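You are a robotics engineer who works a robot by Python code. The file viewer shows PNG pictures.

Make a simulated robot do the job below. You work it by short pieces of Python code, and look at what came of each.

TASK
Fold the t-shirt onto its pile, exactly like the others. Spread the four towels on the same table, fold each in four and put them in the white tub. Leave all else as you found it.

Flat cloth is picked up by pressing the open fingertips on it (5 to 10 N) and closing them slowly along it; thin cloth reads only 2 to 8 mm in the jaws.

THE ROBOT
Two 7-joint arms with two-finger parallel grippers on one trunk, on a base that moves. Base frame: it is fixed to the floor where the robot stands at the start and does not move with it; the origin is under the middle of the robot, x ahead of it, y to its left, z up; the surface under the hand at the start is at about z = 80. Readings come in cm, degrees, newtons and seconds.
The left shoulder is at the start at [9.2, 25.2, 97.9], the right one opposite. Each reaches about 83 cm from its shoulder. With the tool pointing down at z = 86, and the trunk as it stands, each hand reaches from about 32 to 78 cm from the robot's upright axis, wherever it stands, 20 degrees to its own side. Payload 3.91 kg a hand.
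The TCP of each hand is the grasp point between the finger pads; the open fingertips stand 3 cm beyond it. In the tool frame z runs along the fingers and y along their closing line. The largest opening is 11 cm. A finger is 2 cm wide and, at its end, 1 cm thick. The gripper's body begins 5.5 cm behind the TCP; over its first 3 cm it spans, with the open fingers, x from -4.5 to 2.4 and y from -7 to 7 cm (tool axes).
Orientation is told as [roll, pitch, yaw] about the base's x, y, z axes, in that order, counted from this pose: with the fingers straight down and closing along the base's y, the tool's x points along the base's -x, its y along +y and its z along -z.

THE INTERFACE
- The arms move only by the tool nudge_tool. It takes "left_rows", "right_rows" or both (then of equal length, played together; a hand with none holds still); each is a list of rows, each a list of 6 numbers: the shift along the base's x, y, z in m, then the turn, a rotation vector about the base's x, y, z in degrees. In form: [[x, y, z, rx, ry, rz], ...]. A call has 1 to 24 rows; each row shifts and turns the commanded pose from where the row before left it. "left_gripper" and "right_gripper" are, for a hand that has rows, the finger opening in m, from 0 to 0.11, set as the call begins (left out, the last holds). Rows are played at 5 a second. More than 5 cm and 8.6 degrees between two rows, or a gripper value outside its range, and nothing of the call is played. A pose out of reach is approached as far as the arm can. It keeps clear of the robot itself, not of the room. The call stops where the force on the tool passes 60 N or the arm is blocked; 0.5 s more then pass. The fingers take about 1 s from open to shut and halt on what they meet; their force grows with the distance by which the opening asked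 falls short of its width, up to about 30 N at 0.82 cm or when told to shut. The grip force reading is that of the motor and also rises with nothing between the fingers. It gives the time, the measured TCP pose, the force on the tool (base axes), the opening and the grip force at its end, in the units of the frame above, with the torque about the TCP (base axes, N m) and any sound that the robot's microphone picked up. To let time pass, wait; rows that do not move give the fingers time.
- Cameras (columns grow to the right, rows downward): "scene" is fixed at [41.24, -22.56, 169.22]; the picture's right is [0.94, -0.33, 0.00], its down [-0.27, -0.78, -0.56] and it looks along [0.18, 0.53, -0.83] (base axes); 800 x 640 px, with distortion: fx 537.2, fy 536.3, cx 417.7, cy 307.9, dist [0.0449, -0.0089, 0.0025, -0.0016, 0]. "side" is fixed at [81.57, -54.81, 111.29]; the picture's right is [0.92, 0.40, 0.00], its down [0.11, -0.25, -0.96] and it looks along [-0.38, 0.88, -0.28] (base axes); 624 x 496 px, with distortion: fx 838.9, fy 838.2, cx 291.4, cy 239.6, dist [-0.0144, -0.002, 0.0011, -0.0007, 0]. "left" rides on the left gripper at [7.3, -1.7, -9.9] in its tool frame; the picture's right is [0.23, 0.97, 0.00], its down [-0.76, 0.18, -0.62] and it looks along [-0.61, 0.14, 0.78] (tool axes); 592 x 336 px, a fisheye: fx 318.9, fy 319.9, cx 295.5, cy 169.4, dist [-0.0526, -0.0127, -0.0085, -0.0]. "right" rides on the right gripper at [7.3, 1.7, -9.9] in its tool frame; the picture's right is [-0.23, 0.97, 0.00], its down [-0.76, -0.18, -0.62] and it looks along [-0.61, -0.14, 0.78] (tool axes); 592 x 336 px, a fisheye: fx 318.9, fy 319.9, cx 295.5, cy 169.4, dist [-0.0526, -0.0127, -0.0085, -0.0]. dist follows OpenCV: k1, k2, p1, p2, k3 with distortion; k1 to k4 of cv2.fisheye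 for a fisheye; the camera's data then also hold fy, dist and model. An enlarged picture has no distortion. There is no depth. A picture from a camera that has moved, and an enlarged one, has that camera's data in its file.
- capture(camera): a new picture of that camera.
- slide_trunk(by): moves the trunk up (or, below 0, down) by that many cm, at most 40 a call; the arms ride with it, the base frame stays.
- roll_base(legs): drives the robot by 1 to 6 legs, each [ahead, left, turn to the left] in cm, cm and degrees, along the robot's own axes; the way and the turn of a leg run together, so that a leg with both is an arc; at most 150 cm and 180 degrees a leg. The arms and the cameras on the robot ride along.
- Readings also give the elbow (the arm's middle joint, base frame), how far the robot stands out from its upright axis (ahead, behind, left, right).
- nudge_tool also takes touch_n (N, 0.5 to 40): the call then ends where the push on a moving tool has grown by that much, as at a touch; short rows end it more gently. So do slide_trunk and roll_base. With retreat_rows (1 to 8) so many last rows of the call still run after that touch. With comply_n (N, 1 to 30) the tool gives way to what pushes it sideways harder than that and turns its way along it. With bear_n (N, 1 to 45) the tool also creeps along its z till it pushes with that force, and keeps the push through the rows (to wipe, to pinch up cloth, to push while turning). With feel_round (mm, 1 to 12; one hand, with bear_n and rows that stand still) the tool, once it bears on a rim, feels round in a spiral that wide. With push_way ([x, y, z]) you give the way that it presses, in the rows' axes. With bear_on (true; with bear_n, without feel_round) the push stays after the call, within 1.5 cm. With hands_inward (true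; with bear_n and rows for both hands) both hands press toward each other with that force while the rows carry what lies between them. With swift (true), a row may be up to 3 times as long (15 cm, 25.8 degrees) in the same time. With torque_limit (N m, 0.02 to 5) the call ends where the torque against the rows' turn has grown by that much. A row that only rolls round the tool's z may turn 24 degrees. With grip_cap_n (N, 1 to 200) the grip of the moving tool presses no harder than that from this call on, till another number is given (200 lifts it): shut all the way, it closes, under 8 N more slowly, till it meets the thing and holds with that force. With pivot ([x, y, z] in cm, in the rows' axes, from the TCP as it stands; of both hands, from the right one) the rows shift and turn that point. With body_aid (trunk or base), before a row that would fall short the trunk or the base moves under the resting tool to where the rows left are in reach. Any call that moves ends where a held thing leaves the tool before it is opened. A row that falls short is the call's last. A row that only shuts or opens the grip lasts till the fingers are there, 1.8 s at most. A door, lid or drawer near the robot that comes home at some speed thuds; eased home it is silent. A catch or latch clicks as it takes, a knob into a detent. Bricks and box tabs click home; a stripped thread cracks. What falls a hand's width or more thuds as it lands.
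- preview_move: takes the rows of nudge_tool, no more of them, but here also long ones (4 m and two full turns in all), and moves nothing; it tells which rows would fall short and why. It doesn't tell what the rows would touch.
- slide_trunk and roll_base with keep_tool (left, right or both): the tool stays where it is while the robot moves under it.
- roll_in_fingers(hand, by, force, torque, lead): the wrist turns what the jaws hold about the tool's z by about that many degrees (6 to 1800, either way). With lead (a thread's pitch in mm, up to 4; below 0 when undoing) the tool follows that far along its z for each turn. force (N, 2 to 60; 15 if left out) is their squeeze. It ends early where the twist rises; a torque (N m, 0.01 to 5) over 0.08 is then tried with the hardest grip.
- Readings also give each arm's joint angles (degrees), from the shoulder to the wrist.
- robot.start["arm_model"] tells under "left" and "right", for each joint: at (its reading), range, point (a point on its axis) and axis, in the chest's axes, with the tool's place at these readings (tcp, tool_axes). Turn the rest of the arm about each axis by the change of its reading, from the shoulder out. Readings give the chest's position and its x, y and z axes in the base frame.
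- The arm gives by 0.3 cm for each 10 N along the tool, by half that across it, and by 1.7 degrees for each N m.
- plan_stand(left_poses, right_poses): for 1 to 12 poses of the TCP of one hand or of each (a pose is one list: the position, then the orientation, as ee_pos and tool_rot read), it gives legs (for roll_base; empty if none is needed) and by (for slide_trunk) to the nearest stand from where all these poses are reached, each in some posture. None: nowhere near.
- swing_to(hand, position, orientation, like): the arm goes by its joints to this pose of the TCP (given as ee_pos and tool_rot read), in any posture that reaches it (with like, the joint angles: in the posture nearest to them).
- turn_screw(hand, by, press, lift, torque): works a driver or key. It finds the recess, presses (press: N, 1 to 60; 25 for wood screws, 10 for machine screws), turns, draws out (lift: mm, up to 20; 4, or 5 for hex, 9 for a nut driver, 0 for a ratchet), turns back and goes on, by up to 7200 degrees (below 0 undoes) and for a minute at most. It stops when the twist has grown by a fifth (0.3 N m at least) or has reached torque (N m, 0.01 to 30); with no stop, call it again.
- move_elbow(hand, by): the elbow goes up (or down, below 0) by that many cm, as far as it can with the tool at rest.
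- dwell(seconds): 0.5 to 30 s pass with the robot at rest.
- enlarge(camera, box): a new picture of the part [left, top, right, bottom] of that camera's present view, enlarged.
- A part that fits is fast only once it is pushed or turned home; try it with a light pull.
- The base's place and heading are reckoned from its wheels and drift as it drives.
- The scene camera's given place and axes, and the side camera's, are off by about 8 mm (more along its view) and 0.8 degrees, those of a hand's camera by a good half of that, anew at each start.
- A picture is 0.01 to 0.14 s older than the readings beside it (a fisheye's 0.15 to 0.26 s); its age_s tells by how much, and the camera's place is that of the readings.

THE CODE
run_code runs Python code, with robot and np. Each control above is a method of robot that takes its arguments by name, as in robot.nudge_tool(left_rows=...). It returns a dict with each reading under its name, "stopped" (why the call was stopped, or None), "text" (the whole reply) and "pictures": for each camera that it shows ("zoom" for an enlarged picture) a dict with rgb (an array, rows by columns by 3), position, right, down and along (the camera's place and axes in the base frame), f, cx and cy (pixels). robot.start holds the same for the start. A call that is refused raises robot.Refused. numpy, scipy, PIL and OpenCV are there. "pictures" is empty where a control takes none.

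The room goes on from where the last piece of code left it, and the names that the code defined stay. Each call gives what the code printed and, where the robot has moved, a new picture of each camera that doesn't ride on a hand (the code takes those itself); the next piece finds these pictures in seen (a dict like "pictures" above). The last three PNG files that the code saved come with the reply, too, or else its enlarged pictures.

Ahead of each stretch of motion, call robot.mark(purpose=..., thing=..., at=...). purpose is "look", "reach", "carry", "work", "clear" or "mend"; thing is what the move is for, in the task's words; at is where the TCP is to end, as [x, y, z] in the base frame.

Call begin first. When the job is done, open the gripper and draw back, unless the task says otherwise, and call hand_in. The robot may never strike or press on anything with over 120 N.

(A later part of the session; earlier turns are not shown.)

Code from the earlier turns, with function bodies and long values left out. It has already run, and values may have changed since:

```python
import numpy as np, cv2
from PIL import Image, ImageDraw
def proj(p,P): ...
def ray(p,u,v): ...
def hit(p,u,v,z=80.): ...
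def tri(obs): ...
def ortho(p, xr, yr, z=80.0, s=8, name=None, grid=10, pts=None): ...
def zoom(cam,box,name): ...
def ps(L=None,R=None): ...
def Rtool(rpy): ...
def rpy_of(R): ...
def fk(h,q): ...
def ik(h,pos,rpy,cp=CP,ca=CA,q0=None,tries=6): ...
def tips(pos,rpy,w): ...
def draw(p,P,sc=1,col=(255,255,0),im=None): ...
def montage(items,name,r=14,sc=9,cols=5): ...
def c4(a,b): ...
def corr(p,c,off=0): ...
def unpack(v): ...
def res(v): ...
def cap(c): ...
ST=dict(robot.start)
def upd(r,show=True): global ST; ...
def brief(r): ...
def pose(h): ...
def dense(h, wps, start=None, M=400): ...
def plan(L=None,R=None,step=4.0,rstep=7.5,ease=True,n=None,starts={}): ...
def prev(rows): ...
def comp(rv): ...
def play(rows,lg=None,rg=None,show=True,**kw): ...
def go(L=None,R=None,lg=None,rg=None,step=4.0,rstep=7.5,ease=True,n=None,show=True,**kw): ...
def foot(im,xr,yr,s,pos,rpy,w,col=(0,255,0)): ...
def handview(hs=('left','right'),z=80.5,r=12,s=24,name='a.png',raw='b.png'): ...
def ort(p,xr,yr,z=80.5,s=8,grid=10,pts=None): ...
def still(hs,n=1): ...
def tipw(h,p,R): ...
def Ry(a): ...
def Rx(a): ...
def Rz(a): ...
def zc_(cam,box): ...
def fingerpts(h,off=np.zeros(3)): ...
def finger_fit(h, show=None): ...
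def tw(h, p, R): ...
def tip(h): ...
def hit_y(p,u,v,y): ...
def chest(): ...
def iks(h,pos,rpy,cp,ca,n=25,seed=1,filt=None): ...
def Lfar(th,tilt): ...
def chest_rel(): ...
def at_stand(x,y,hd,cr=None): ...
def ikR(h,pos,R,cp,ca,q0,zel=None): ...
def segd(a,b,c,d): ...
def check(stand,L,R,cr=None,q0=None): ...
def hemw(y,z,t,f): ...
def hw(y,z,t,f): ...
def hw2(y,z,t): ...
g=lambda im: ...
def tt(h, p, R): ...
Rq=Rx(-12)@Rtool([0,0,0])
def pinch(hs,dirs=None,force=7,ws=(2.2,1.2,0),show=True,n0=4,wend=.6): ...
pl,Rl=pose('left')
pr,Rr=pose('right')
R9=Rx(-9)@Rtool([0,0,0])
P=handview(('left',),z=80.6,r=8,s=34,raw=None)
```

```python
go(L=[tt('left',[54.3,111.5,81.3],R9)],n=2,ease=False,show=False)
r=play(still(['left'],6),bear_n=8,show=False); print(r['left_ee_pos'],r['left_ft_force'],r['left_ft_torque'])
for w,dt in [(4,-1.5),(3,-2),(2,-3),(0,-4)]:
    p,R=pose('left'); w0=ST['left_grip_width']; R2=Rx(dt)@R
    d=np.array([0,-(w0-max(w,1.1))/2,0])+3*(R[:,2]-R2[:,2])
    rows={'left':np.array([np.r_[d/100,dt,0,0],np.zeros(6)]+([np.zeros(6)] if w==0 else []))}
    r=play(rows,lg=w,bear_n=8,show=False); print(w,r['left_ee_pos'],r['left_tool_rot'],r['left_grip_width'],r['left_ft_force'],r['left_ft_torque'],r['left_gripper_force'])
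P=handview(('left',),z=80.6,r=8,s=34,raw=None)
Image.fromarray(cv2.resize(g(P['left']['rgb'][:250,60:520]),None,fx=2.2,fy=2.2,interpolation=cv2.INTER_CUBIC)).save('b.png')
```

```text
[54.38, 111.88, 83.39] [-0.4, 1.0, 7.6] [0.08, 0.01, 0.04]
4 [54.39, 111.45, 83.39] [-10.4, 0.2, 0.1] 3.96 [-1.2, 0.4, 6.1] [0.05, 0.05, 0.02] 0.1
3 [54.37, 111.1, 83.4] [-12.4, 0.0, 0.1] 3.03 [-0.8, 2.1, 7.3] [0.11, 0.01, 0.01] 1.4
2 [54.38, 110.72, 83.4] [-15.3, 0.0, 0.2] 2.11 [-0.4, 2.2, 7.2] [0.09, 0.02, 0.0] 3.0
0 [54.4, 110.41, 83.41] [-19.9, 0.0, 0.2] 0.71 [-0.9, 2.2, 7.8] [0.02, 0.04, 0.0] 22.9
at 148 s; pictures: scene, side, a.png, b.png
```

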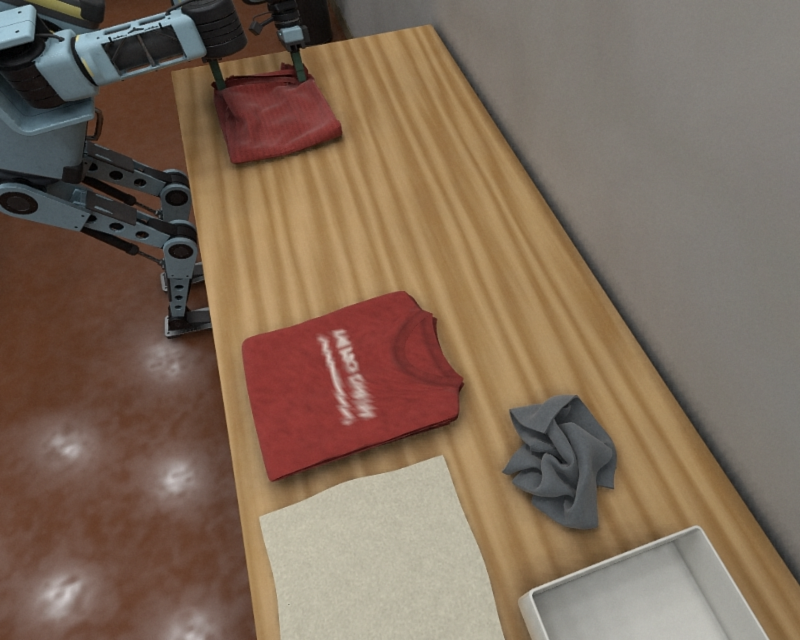

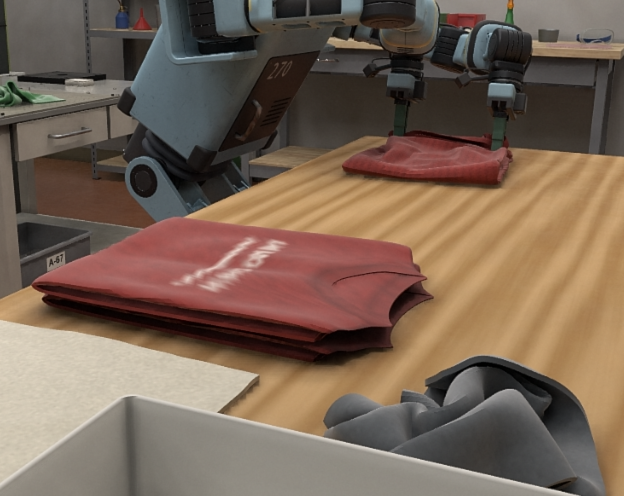

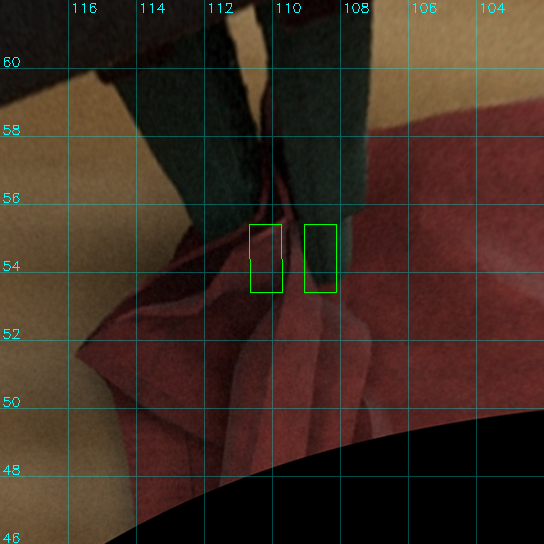

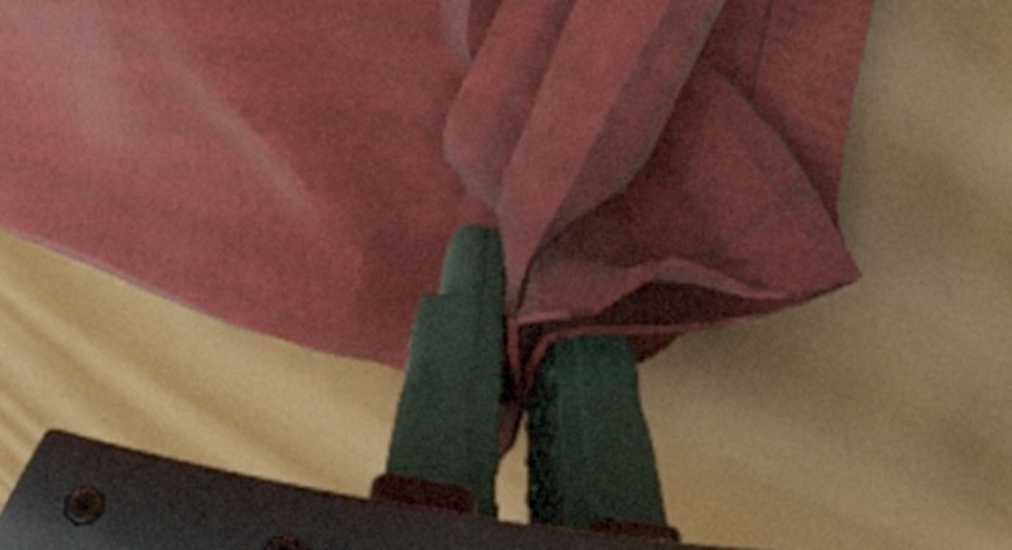

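```python
robot.mark(purpose='carry',thing='folded t-shirt to its pile',at=[58,21,88])
print(tip('left'),tip('right'))
R5=Rx(-10)@Rtool([0,0,0])
go(L=[tt('left',[54.4,108.0,87.6],R5)],R=[tt('right',[34.1,110.5,88.6],R5)],step=1.5)
P={h:cap(h) for h in('left','right')}
Image.fromarray(np.vstack([cv2.resize(g(P[h]['rgb'][:250,60:520]),None,fx=2.2,fy=2.2,interpolation=cv2.INTER_CUBIC) for h in('left','right')])).save('b.png')
z=zoom('side',[420,90,545,190],'c.png'); z=zoom('scene',[185,20,365,164],'a.png')
```

```text
[ 53.5  109.79  80.89] [ 33.45 111.62  81.95]
t 149.4 stopped: None
  left [54.38, 108.55, 89.86] [-9.7, 0.1, 0.2] F [-0.4, -0.1, -0.2] w 0.61 g 19.1 el [39.88, 138.61, 103.8]
  right [34.11, 110.96, 91.78] [-9.9, -0.3, 0.0] F [0.4, -0.8, -0.4] w 0.59 g 23.9 el [36.39, 83.79, 114.99]
   left joints allow a turn about the tool's z of: [240.0, -100.0] | right joints allow a turn about the tool's z of: [270.0, -90.0] | stops so far: 1
at 149 s; pictures: scene, side, b.png, c.png, a.png
```

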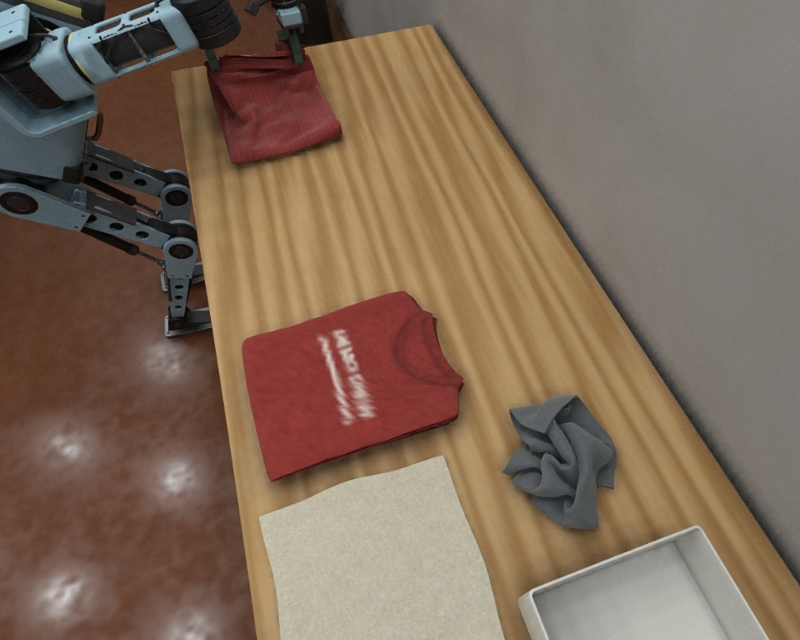

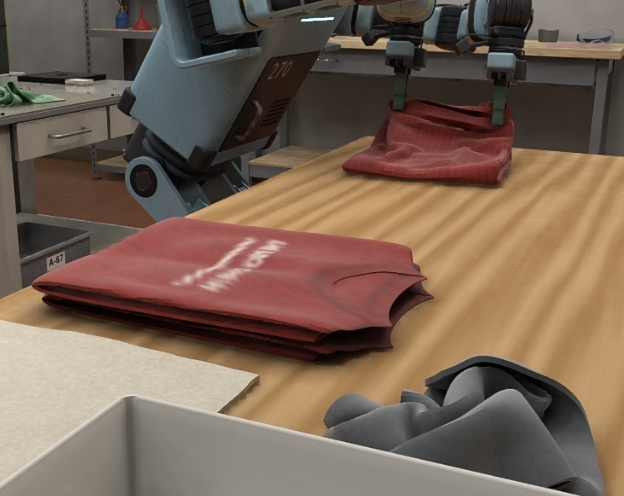

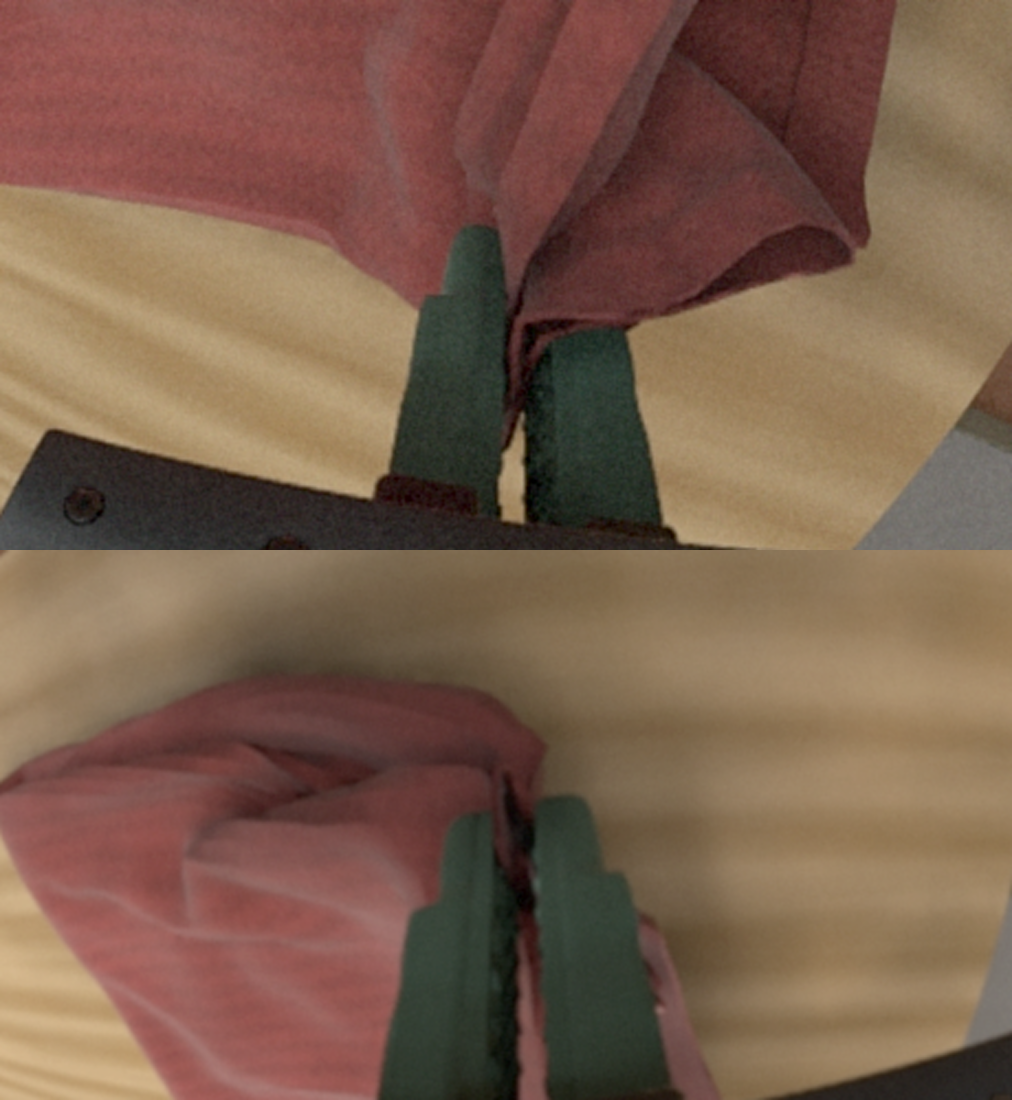

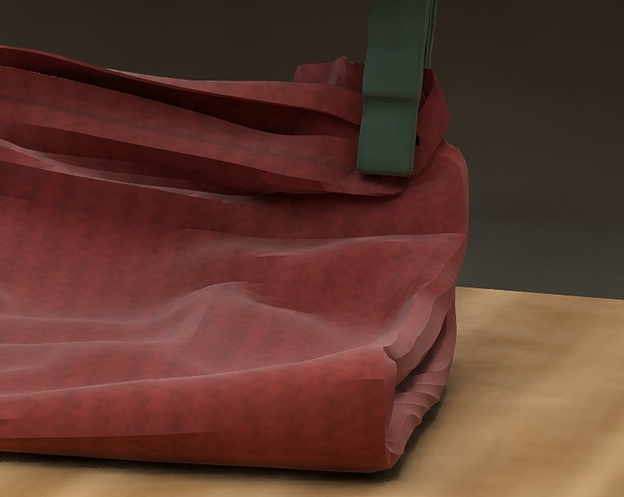

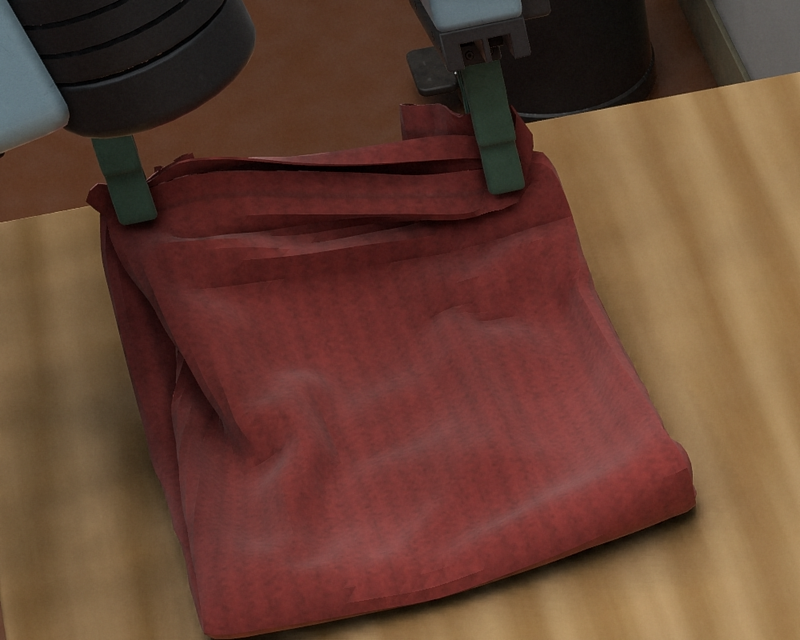

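```python
def pw(x,z,t,dl=2.6,yc=21.2):
    # x,z: right fingertips; the left grip lies dl nearer the fold
    a=np.radians(np.clip((z-86)/20,0,1)*80); R=Ry(t)@Rtool([0,0,90])
    return tw('left',[x-dl*np.cos(a),yc+10.45,z-dl*np.sin(a)],R),tw('right',[x,yc-9.55,z],R)
print(ST['left_joint angles'],ST['right_joint angles'])
q0={'left':np.array([140,50,-100,110,100,-90,150.]),'right':np.array([140,20,-100,110,-90,95,-150.])}
for st in [(-20,8,25),(-20,0,35),(-18,10,35)]:
    print(st); W=[pw(17,111,0),pw(17,105.5,0)]; q=check(st,[w[0] for w in W],[w[1] for w in W],q0=q0)
    W=[pw(36,105.5,0),pw(46,95,22),pw(54.5,86,38)]; q=check((st[0]+19,st[1],st[2]),[w[0] for w in W],[w[1] for w in W],q0=q)
```

```text
[113.7, 9.2, -76.2, 75.2, 83.1, -91.1, 67.7] [135.0, 8.7, -96.7, 113.4, -78.0, 90.3, -80.0]
(-20, 8, 25)
l e0.0 [137, 18, -70, 96, 109, -113, 150] elz117 | r e0.0 [143, 31, -65, 113, -56, 113, -152] elz120 gap 19
l e0.0 [129, 19, -68, 103, 103, -112, 153] elz113 | r e0.0 [132, 32, -62, 121, -63, 113, -148] elz114 gap 19
l e0.0 [128, 18, -67, 103, 102, -113, 153] elz112 | r e0.0 [132, 32, -62, 121, -63, 113, -148] elz114 gap 19
l e0.0 [127, 1, -87, 61, 106, -113, 128] elz111 | r e1.9 [110, 37, -60, 103, -71, 113, -170] elz103 gap 19
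l e6.3 [124, -21, -129, 16, 135, -113, 100] elz107 | r e11.0 [97, 34, -54, 90, -74, 113, -170] elz97 gap 19
(-20, 0, 35)
l e0.0 [137, 14, -72, 85, 105, -113, 131] elz117 | r e0.0 [143, 30, -67, 110, -58, 113, -145] elz120 gap 19
l e0.0 [129, 15, -70, 91, 98, -112, 134] elz113 | r e0.0 [133, 31, -64, 117, -65, 113, -141] elz115 gap 19
l e0.0 [128, 15, -68, 91, 97, -113, 134] elz112 | r e0.0 [133, 31, -64, 117, -65, 113, -141] elz115 gap 19
l e0.0 [131, -13, -98, 34, 108, -113, 103] elz112 | r e0.0 [113, 41, -65, 100, -70, 108, -170] elz105 gap 19
l e10.5 [122, -21, -105, 19, 106, -113, 94] elz107 | r e8.6 [94, 37, -49, 88, -76, 113, -170] elz96 gap 20
(-18, 10, 35)
l e0.0 [137, 5, -68, 90, 107, -112, 147] elz118 | r e0.0 [146, 44, -62, 125, -46, 113, -140] elz119 gap 19
l e0.0 [129, 5, -68, 97, 100, -112, 150] elz113 | r e0.0 [133, 44, -56, 133, -53, 113, -136] elz114 gap 19
l e0.0 [128, 5, -66, 97, 100, -113, 150] elz112 | r e0.0 [133, 44, -56, 133, -53, 113, -136] elz114 gap 19
l e0.0 [128, -15, -89, 49, 107, -113, 122] elz111 | r e0.0 [110, 58, -61, 117, -63, 107, -170] elz105 gap 19
l e9.5 [120, -21, -96, 32, 106, -113, 111] elz107 | r e8.2 [87, 51, -44, 102, -70, 113, -170] elz96 gap 20
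at 149 s; pictures: none, as the robot has not moved
```

```python
for st,wk in [((-17,8,25),19),((-18,4,30),20),((-20,10,20),23)]:
    print(st); W=[pw(36-wk,111,-5),pw(36-wk,105.5,-5)]; q=check(st,[w[0] for w in W],[w[1] for w in W],q0=q0)
    W=[pw(36,105.5,-5),pw(46,95,5),pw(54.5,86,14),pw(60,85,0)]; q=check((st[0]+wk,st[1],st[2]),[w[0] for w in W],[w[1] for w in W],q0=q)
```

```text
(-17, 8, 25)
l e0.0 [138, 23, -67, 107, 110, -110, 156] elz118 | r e0.0 [145, 28, -63, 119, -56, 113, -144] elz121 gap 19
l e0.0 [129, 23, -66, 113, 103, -109, 158] elz113 | r e0.0 [135, 28, -61, 126, -62, 113, -139] elz116 gap 19
l e0.0 [127, 22, -65, 113, 102, -111, 159] elz112 | r e0.0 [135, 28, -61, 126, -62, 113, -139] elz116 gap 19
l e0.0 [125, 15, -81, 91, 97, -103, 142] elz110 | r e0.0 [125, 41, -76, 117, -75, 102, -166] elz110 gap 19
l e0.0 [123, -3, -94, 53, 100, -100, 121] elz108 | r e6.2 [100, 36, -59, 106, -90, 112, -170] elz98 gap 19
l e0.0 [125, -3, -100, 52, 99, -85, 119] elz109 | r e6.7 [134, 40, -108, 108, -90, 78, -170] elz113 gap 19
(-18, 4, 30)
l e0.0 [137, 22, -69, 103, 107, -110, 146] elz117 | r e0.0 [145, 27, -65, 116, -57, 113, -140] elz121 gap 19
l e0.0 [129, 23, -67, 109, 101, -109, 149] elz113 | r e0.0 [135, 27, -63, 124, -64, 113, -136] elz116 gap 19
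l e0.0 [127, 22, -66, 109, 100, -110, 149] elz112 | r e0.0 [135, 27, -63, 124, -64, 113, -136] elz116 gap 19
l e0.0 [125, 12, -81, 85, 96, -103, 134] elz110 | r e0.0 [125, 41, -76, 116, -76, 102, -162] elz110 gap 19
l e0.0 [122, -9, -93, 40, 98, -102, 110] elz108 | r e4.9 [100, 38, -59, 104, -90, 110, -170] elz99 gap 19
l e0.0 [124, -10, -98, 39, 98, -86, 108] elz108 | r e5.5 [131, 42, -104, 106, -90, 81, -170] elz111 gap 19
(-20, 10, 20)
l e0.0 [139, 26, -66, 113, 113, -110, 164] elz118 | r e0.0 [144, 25, -62, 119, -56, 113, -146] elz121 gap 19
l e0.0 [129, 26, -65, 119, 106, -109, 167] elz113 | r e0.0 [134, 25, -60, 126, -62, 113, -141] elz116 gap 19
l e0.0 [127, 26, -63, 119, 105, -111, 167] elz112 | r e0.0 [134, 25, -60, 126, -62, 113, -141] elz116 gap 19
l e0.0 [124, 20, -81, 99, 99, -102, 150] elz110 | r e0.0 [124, 37, -76, 117, -76, 102, -168] elz110 gap 19
l e0.0 [123, 6, -94, 66, 102, -98, 130] elz108 | r e6.7 [101, 32, -61, 106, -90, 112, -170] elz99 gap 19
l e0.0 [126, 6, -100, 66, 98, -84, 129] elz110 | r e7.2 [135, 35, -109, 108, -90, 77, -170] elz113 gap 19
at 149 s; pictures: none, as the robot has not moved
```

```python
def pw(x,z,t,dl=2.6,yc=21.2,yl=86,yr=78):
    a=np.radians(np.clip((z-86)/20,0,1)*80)
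    return tw('left',[x-dl*np.cos(a),yc+10.45,z-dl*np.sin(a)],Ry(t)@Rtool([0,0,yl])),tw('right',[x,yc-9.55,z],Ry(t)@Rtool([0,0,yr]))
for st,wk in [((-16,0,20),20),((-16,-5,25),20),((-16,2,14),20)]:
    print(st); W=[pw(36-wk,111,-5),pw(36-wk,105.5,-5)]; q=check(st,[w[0] for w in W],[w[1] for w in W],q0=q0)
    W=[pw(36,105.5,-5),pw(46,95,5),pw(54.5,86,14),pw(60,85,0)]; q=check((st[0]+wk,st[1],st[2]),[w[0] for w in W],[w[1] for w in W],q0=q)
```

```text
(-16, 0, 20)
l e0.0 [140, 43, -70, 115, 114, -110, 145] elz117 | r e0.0 [144, 9, -65, 104, -65, 113, -134] elz121 gap 19
l e0.0 [131, 45, -68, 121, 107, -108, 147] elz113 | r e0.0 [134, 8, -65, 111, -71, 113, -130] elz116 gap 19
l e0.0 [129, 44, -66, 121, 107, -109, 147] elz112 | r e0.0 [134, 8, -65, 111, -71, 113, -130] elz116 gap 19
l e0.0 [125, 34, -82, 102, 99, -103, 135] elz110 | r e0.0 [125, 20, -77, 103, -79, 102, -153] elz110 gap 19
l e0.0 [124, 18, -95, 70, 101, -99, 118] elz109 | r e1.5 [109, 19, -71, 85, -90, 105, -170] elz101 gap 20
l e0.0 [126, 18, -100, 69, 97, -84, 117] elz110 | r e2.2 [123, 21, -93, 86, -90, 87, -170] elz108 gap 20
(-16, -5, 25)
l e0.0 [140, 42, -72, 108, 110, -110, 133] elz117 | r e0.0 [144, 6, -67, 98, -67, 113, -133] elz121 gap 19
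l e0.0 [131, 45, -70, 115, 104, -108, 135] elz113 | r e0.0 [135, 6, -66, 105, -74, 113, -129] elz116 gap 19
l e0.0 [129, 44, -68, 115, 104, -109, 135] elz112 | r e0.0 [135, 6, -66, 105, -74, 113, -129] elz116 gap 19
l e0.0 [126, 32, -83, 94, 97, -103, 124] elz110 | r e0.0 [125, 18, -78, 98, -80, 101, -151] elz110 gap 19
l e0.0 [124, 13, -95, 58, 99, -100, 107] elz108 | r e0.7 [110, 18, -71, 80, -90, 104, -170] elz102 gap 20
l e0.0 [125, 12, -100, 58, 98, -84, 106] elz109 | r e1.4 [122, 20, -92, 82, -90, 88, -170] elz108 gap 20
(-16, 2, 14)
l e0.0 [143, 48, -70, 120, 117, -110, 151] elz117 | r e0.0 [143, 6, -64, 102, -66, 113, -138] elz121 gap 19
l e0.0 [133, 50, -68, 127, 111, -108, 153] elz113 | r e0.0 [134, 5, -64, 110, -72, 113, -134] elz116 gap 19
l e0.0 [130, 49, -65, 127, 110, -109, 154] elz112 | r e0.0 [134, 5, -64, 110, -72, 113, -134] elz116 gap 19
l e0.0 [125, 41, -82, 109, 100, -102, 141] elz110 | r e0.0 [125, 15, -77, 100, -79, 102, -157] elz110 gap 19
l e0.0 [124, 27, -95, 80, 102, -97, 125] elz109 | r e3.1 [110, 14, -73, 84, -90, 104, -170] elz102 gap 20
l e0.0 [127, 26, -100, 79, 96, -83, 124] elz110 | r e3.7 [124, 16, -95, 85, -90, 86, -170] elz109 gap 20
at 149 s; pictures: none, as the robot has not moved
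```

```python
tl=tip('left'); tr=tip('right'); print(tl,tr)
def sw(a,zr,c,t=0):
    # right fingertip at c; left one 20.1 cm away in direction a
    d=20.1*np.array([np.cos(np.radians(a)),np.sin(np.radians(a))]); f=np.clip(a/62,0,1)
    return tw('left',[c[0]+d[0],c[1]+d[1],zr-2.4],Rx(t)@Rtool([0,0,58*f])),tw('right',[c[0],c[1],zr],Rx(t)@Rtool([0,0,48*f]))
W=[sw(-3,98,(33.5,107.5),-5),sw(2,109,(33.5,106)),sw(22,111.5,(33.8,107)),sw(42,111.5,(34,109.5)),sw(62,111.5,(34,112))]
rows=plan(L=[w[0] for w in W],R=[w[1] for w in W],step=2.6,rstep=6); r=prev(rows)
if 'every row' in r['text']:
    play(rows)
    P={h:cap(h) for h in('left','right')}
    Image.fromarray(np.hstack([P[h]['rgb'] for h in('left','right')])).save('b.png')
    z=zoom('side',[300,0,540,190],'c.png')
```

```text
[ 53.48 108.44  87.2 ] [ 33.53 110.24  88.57]
preview: right hand would fall short: row 9, 10, 11, 12 (row 9: the arm would meet the robot's body; short by 0.3 cm and 0.0 degrees; another posture of the arm reaches the last pose; with body_aid the robot looks for a place from which the rows are in reach)
at 149 s; pictures: scene, side
```

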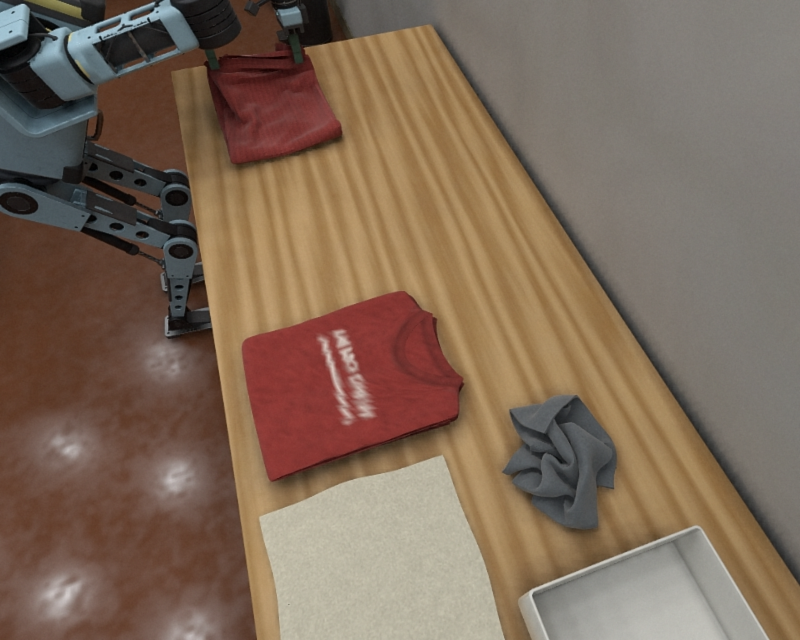

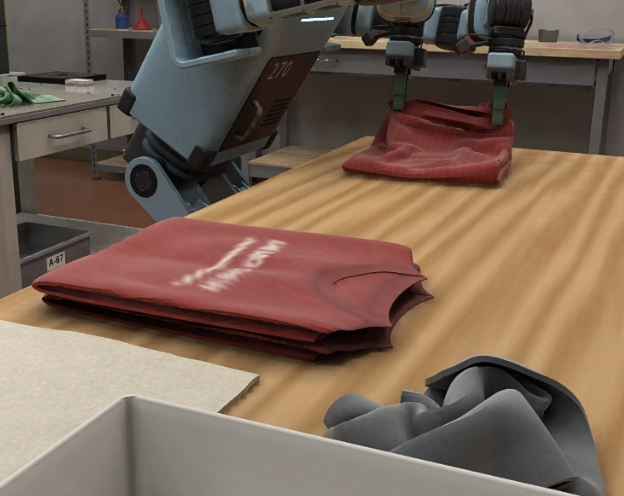

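```python
W=[sw(-3,98,(35,107),-5),sw(6,109,(37,105)),sw(24,111.5,(37,106)),sw(43,111.5,(36,109)),sw(62,111.5,(35,112))]
rows=plan(L=[w[0] for w in W],R=[w[1] for w in W],step=2.6,rstep=6); r=prev(rows)
if 'every row' in r['text']:
    play(rows)
    P={h:cap(h) for h in('left','right')}
    Image.fromarray(np.hstack([P[h]['rgb'] for h in('left','right')])).save('b.png')
    z=zoom('side',[300,0,540,190],'c.png')
```

```text
preview: left hand would fall short: row 9 (row 9: the arm would meet the robot's body; short by 1.8 cm and 2.0 degrees; another posture of the arm reaches the last pose; with body_aid the robot looks for a place from which the rows are in reach)
at 149 s; pictures: scene, side
```

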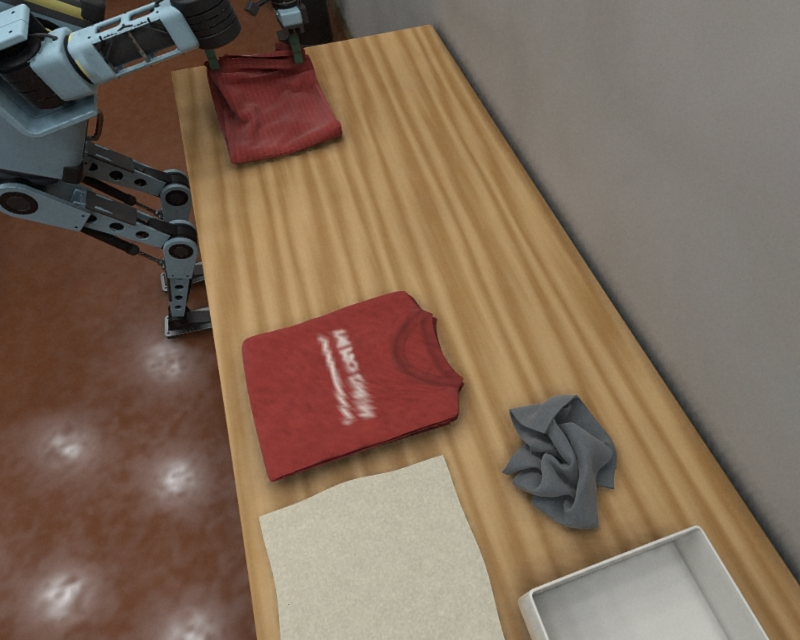

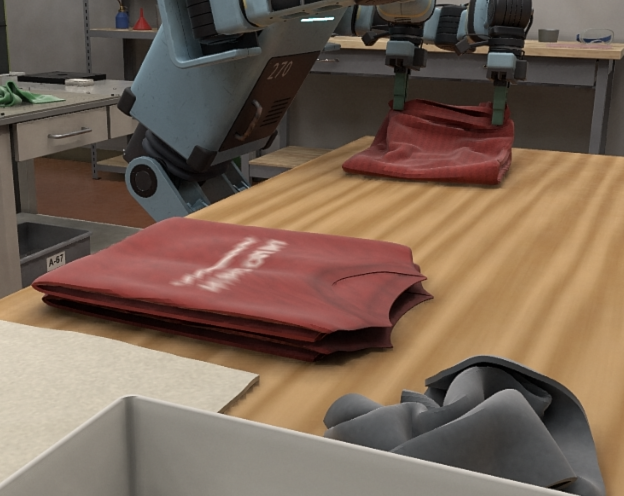

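```python
ok=False
for c1,c2,c3 in [((35,109.5),(36.5,109.5),(36.5,110)),((35,110),(36,111),(36.5,111)),((35.5,110),(37.5,111),(37.5,111))]:
    W=[sw(-2,98,c1,-5),sw(8,109,c2),sw(25,111.5,c3),sw(43,111.5,(36,111)),sw(62,111.5,(35,112))]
    rows=plan(L=[w[0] for w in W],R=[w[1] for w in W],step=2.6,rstep=6); r=prev(rows)
    if 'every row' in r['text']: ok=True; break
if ok:
    play(rows)
    P={h:cap(h) for h in('left','right')}
    Image.fromarray(np.hstack([P[h]['rgb'] for h in('left','right')])).save('b.png')
    z=zoom('side',[300,0,540,190],'c.png')
```

```text
preview: every row is in reach
t 153.5 stopped: None
  left [45.25, 129.34, 111.7] [0.2, 0.0, 57.7] F [-0.2, -0.7, -0.2] w 0.59 g 18.6 el [31.91, 155.3, 121.02]
  right [35.59, 112.24, 114.69] [0.0, 0.3, 47.8] F [0.2, 0.2, -0.5] w 0.58 g 22.9 el [33.79, 83.69, 122.1]
   left joints allow a turn about the tool's z of: [300.0, -50.0] | right joints allow a turn about the tool's z of: [0.0, -30.0] | stops so far: 1
at 155 s; pictures: scene, side, b.png, c.png
```

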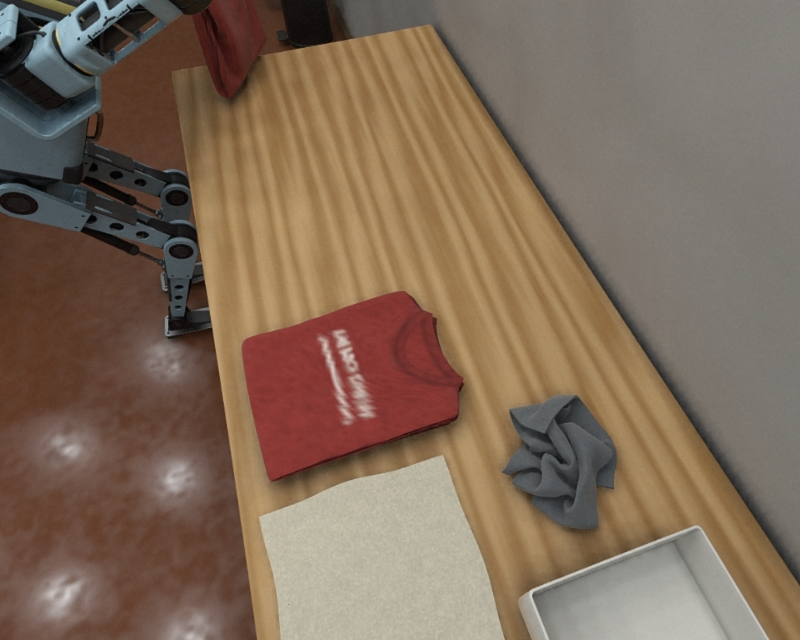

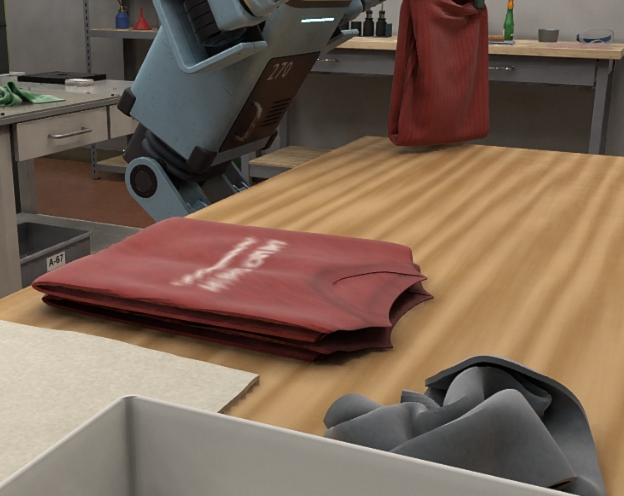

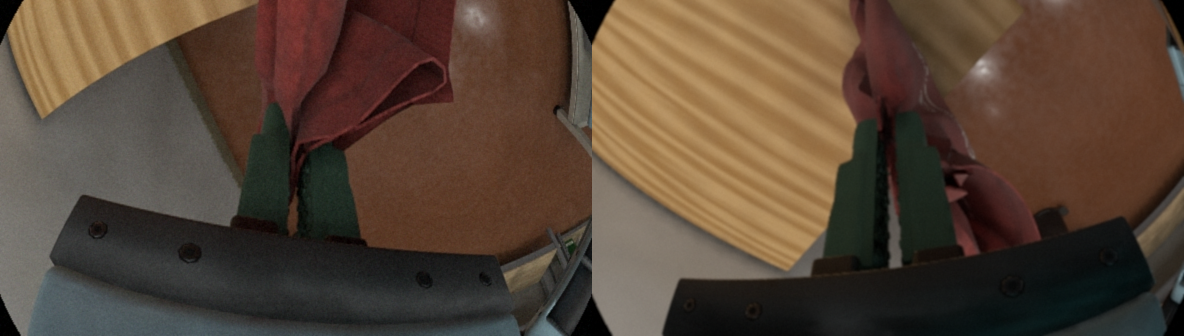

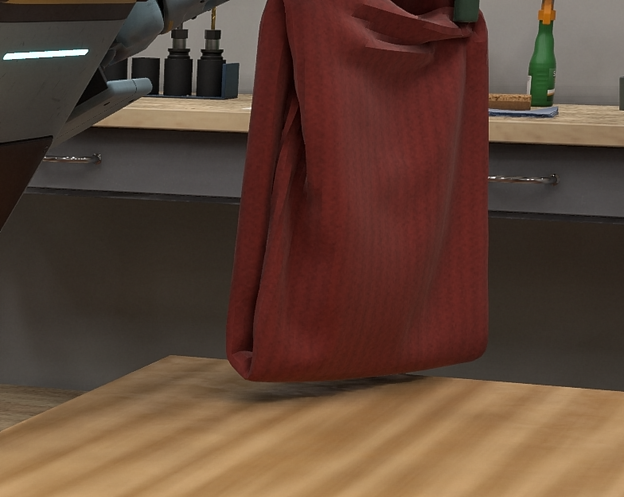

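```python
def heading():
    ca=chest()[1]; return np.degrees(np.arctan2(-ca[0,1],ca[1,1]))
def leg_to(x,y,hd,frm=None):
    bx,by,bh=frm or ST['robot x, y, heading']; th=hd-bh; s=np.sinc(np.radians(th)/2/np.pi)
    v=Rz(-(bh+th/2))[:2,:2]@np.array([x-bx,y-by])/s
    return [float(v[0]),float(v[1]),float(th)]
l1=leg_to(-17,80,25); l2=leg_to(-16.5,-5.5,25,frm=(-17,80,25)); print(l1,l2)
r=robot.roll_base(legs=[l1,l2]); upd(r); print(r['robot x, y, heading'])
P={h:cap(h) for h in('left','right')}
Image.fromarray(np.hstack([P[h]['rgb'] for h in('left','right')])).save('b.png')
Image.fromarray(np.hstack([ort(P[h],(10,75),(-10,50),z=83,s=9,grid=5) for h in('left','right')])).save('a.png')
```

```text
[-21.059168567500116, -30.242327869580876, 28.2] [-35.68070748531147, -77.70062492250392, 0.0]
t 165.1 stopped: None
  left [17.86, 27.87, 111.72] [0.2, 0.0, 84.8] F [0.5, -0.7, -0.5] w 0.53 g 30.5 el [-5.9, 44.9, 121.01]
  right [17.02, 8.33, 114.65] [0.0, 0.3, 74.7] F [0.4, 0.4, -0.2] w 0.58 g 22.2 el [28.31, -17.9, 122.1]
   stops so far: 1
[-17.05, -8.21, 24.0]
at 166 s; pictures: scene, side, b.png, a.png
```

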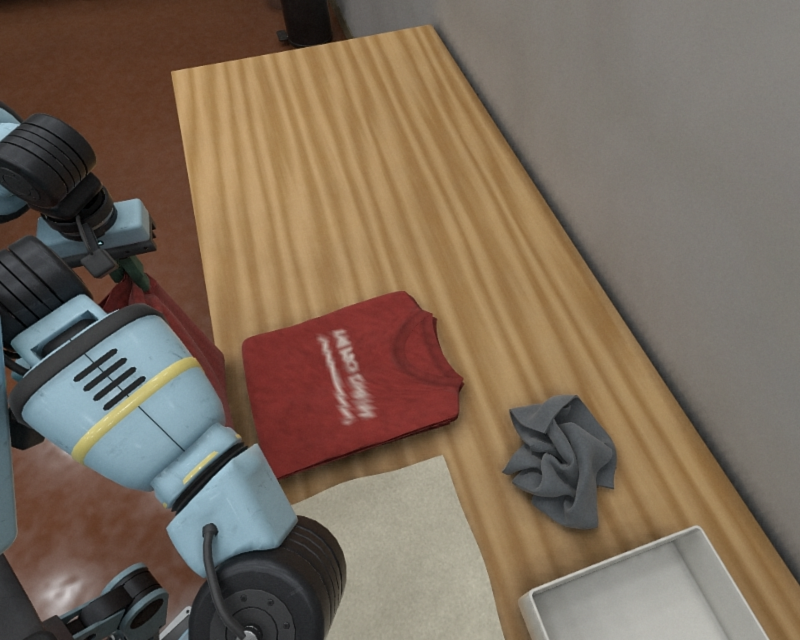

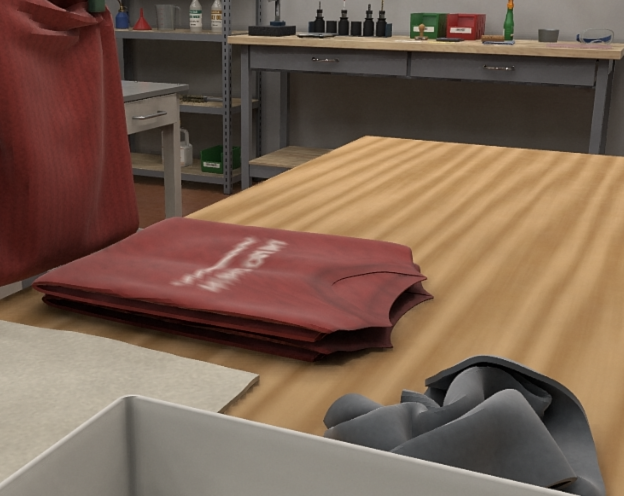

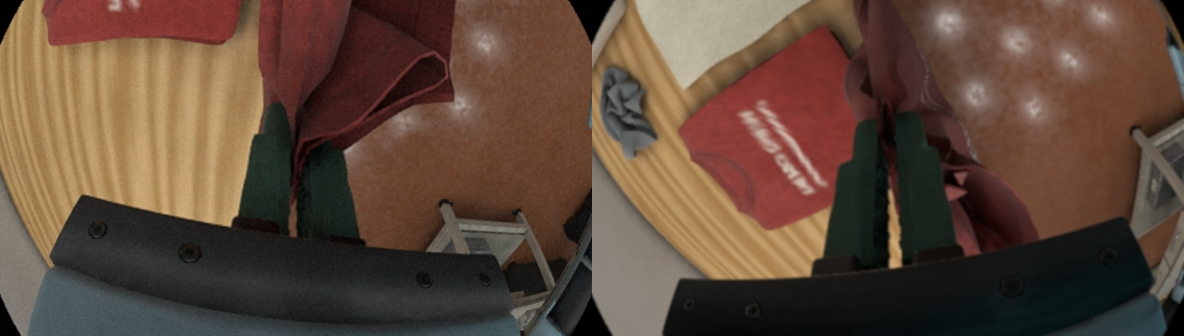

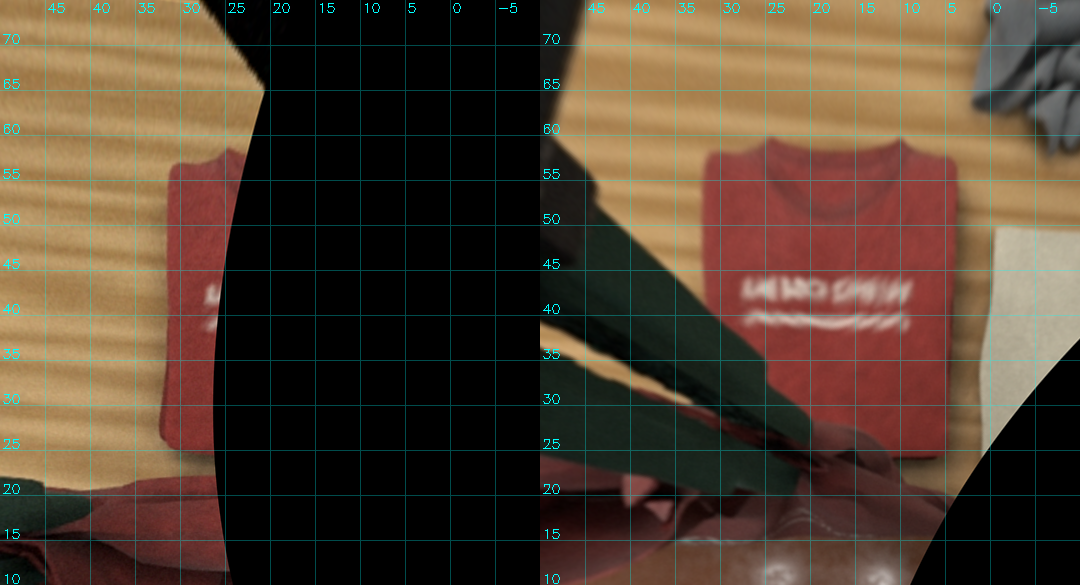

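```python
za=zc_('side',[0,140,170,300]); zb=zc_('scene',[170,300,290,400])
Image.fromarray(za['rgb']).save('a.png'); Image.fromarray(zb['rgb']).save('b.png')
S=cap('scene'); D=cap('side')
print(tri([(S,224,356),(D,138,228)]))
print(tri([(S,145,289),(D,97,13)]), pose('left')[0])
```

```text
(array([22.46, 32.34, 81.95]), [0.04590422826442155, 0.045349161095318787])
(array([ 19.59,  29.47, 108.61]), [0.14986751079485094, 0.14955817920688505]) [ 17.86  27.87 111.72]
at 166 s; pictures: a.png, b.png
```

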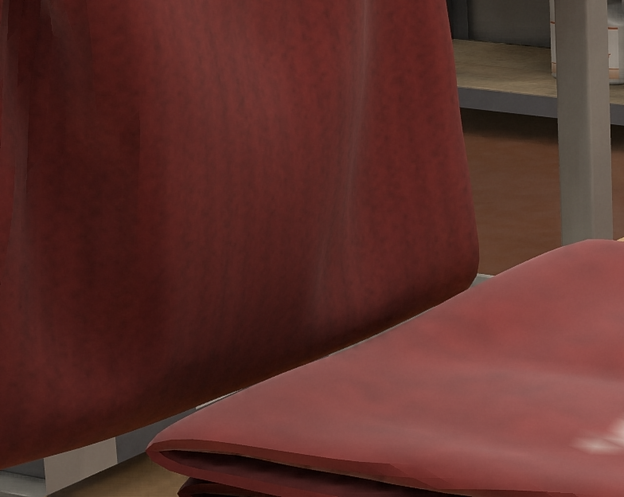

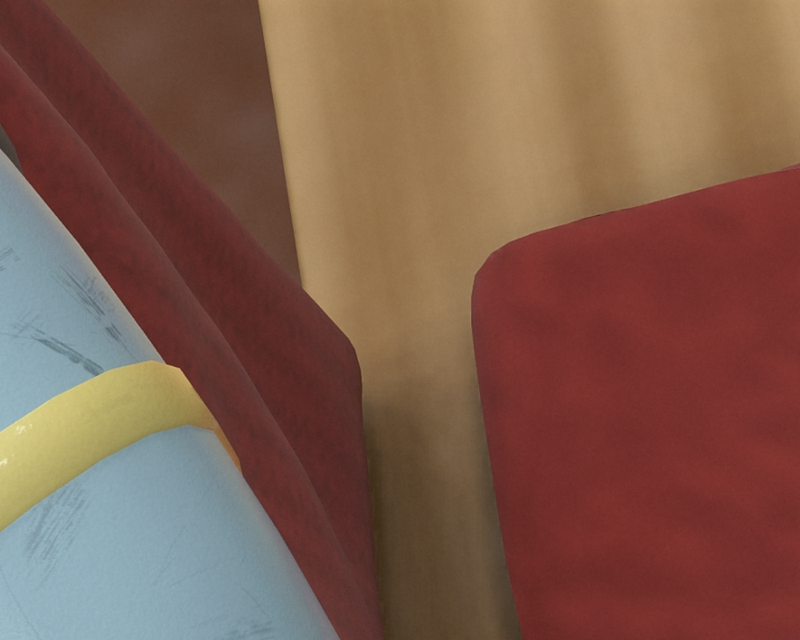

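```python
OFF={'left':np.array([1.7,1.9,0.1]),'right':np.array([1.9,2.0,-0.25])}
def pt(x,z,t,yc,dl=1.8,yl=85,yr=74):
    a=np.radians(np.clip((z-86)/20,0,1)*80)
    return tt('left',[x+.35-dl*np.cos(a),yc+10.3,z-dl*np.sin(a)],Ry(t)@Rtool([0,0,yl])),tt('right',[x,yc-9.4,z],Ry(t)@Rtool([0,0,yr]))
W=[pt(14.5,110.5,0,18.3),pt(14,107,0,18.5)]
rows=plan(L=[w[0] for w in W],R=[w[1] for w in W],step=1.5); r=prev(rows)
if 'every row' in r['text']:
    play(rows)
    bx,by,bh=ST['robot x, y, heading']
    r=robot.roll_base(legs=[leg_to(bx+19,by-.2,bh)]); upd(r); print(r['robot x, y, heading'])
    P={h:cap(h) for h in('left','right')}
    Image.fromarray(np.hstack([P[h]['rgb'] for h in('left','right')])).save('b.png')
    Image.fromarray(np.hstack([ort(P[h],(10,75),(-10,50),z=83,s=9,grid=5) for h in('left','right')])).save('a.png')
    z=zoom('side',[0,170,230,350],'c.png')
```

```text
preview: right hand would fall short: row 1, 2, 3 (row 1: the arm would meet the robot's body; short by 0.8 cm and 0.0 degrees; another posture of the arm reaches the last pose; with body_aid the robot looks for a place from which the rows are in reach)
at 166 s; pictures: scene, side
```

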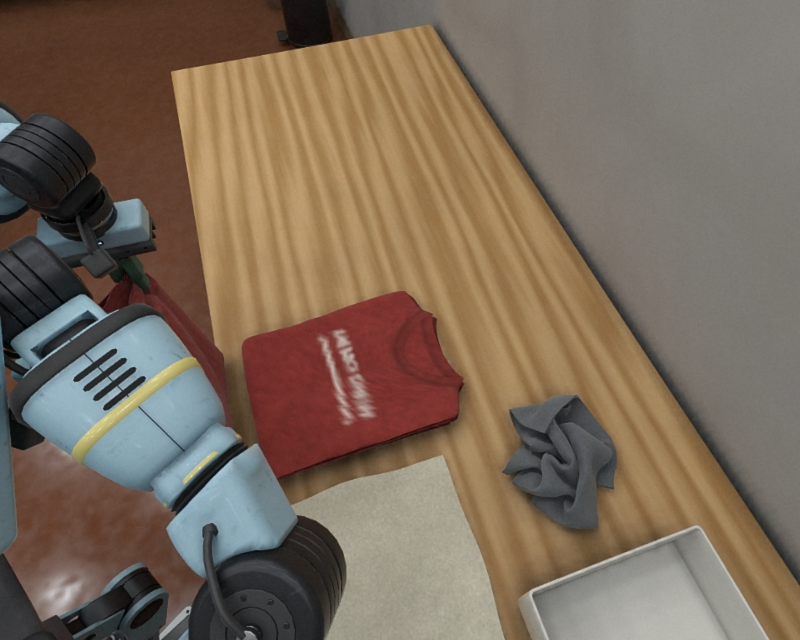

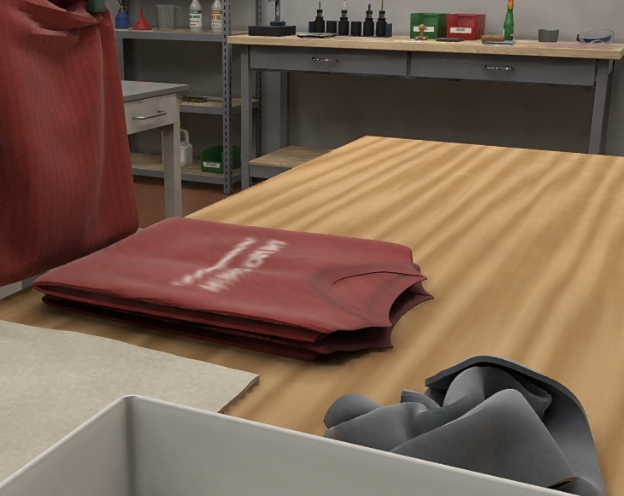

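```python
W=[pt(17,107.6,0,18.5)]
rows=plan(L=[w[0] for w in W],R=[w[1] for w in W],step=1.5); r=prev(rows)
if 'every row' in r['text']:
    play(rows)
    bx,by,bh=ST['robot x, y, heading']
    r=robot.roll_base(legs=[leg_to(bx+17,by-.2,bh)]); upd(r); print(r['robot x, y, heading'])
    P={h:cap(h) for h in('left','right')}
    Image.fromarray(np.hstack([P[h]['rgb'] for h in('left','right')])).save('b.png')
    Image.fromarray(np.hstack([ort(P[h],(10,75),(-10,50),z=83,s=9,grid=5) for h in('left','right')])).save('a.png')
    z=zoom('side',[0,170,230,350],'c.png')
```

```text
preview: every row is in reach
t 167.2 stopped: None
  left [17.05, 28.72, 108.7] [0.1, 0.0, 84.8] F [0.6, -0.4, 0.0] w 0.53 g 30.3 el [-7.01, 46.2, 119.3]
  right [16.97, 9.01, 110.84] [-0.2, -0.1, 74.2] F [0.1, 0.4, -0.1] w 0.58 g 22.6 el [28.81, -18.21, 121.52]
   left joints allow a turn about the tool's z of: [300.0, -50.0] | right joints allow a turn about the tool's z of: [80.0, -40.0] | stops so far: 1
t 169.2 stopped: None
  left [34.09, 28.79, 108.66] [0.2, 0.0, 84.8] F [0.0, -0.7, -0.4] w 0.53 g 30.1 el [10.01, 46.21, 119.3]
  right [34.0, 9.02, 110.84] [-0.1, -0.1, 74.2] F [0.0, 0.3, -0.8] w 0.58 g 22.6 el [45.8, -18.2, 121.48]
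   stops so far: 1
[0.08, -8.1, 24.1]
at 169 s; pictures: scene, side, b.png, a.png, c.png
```

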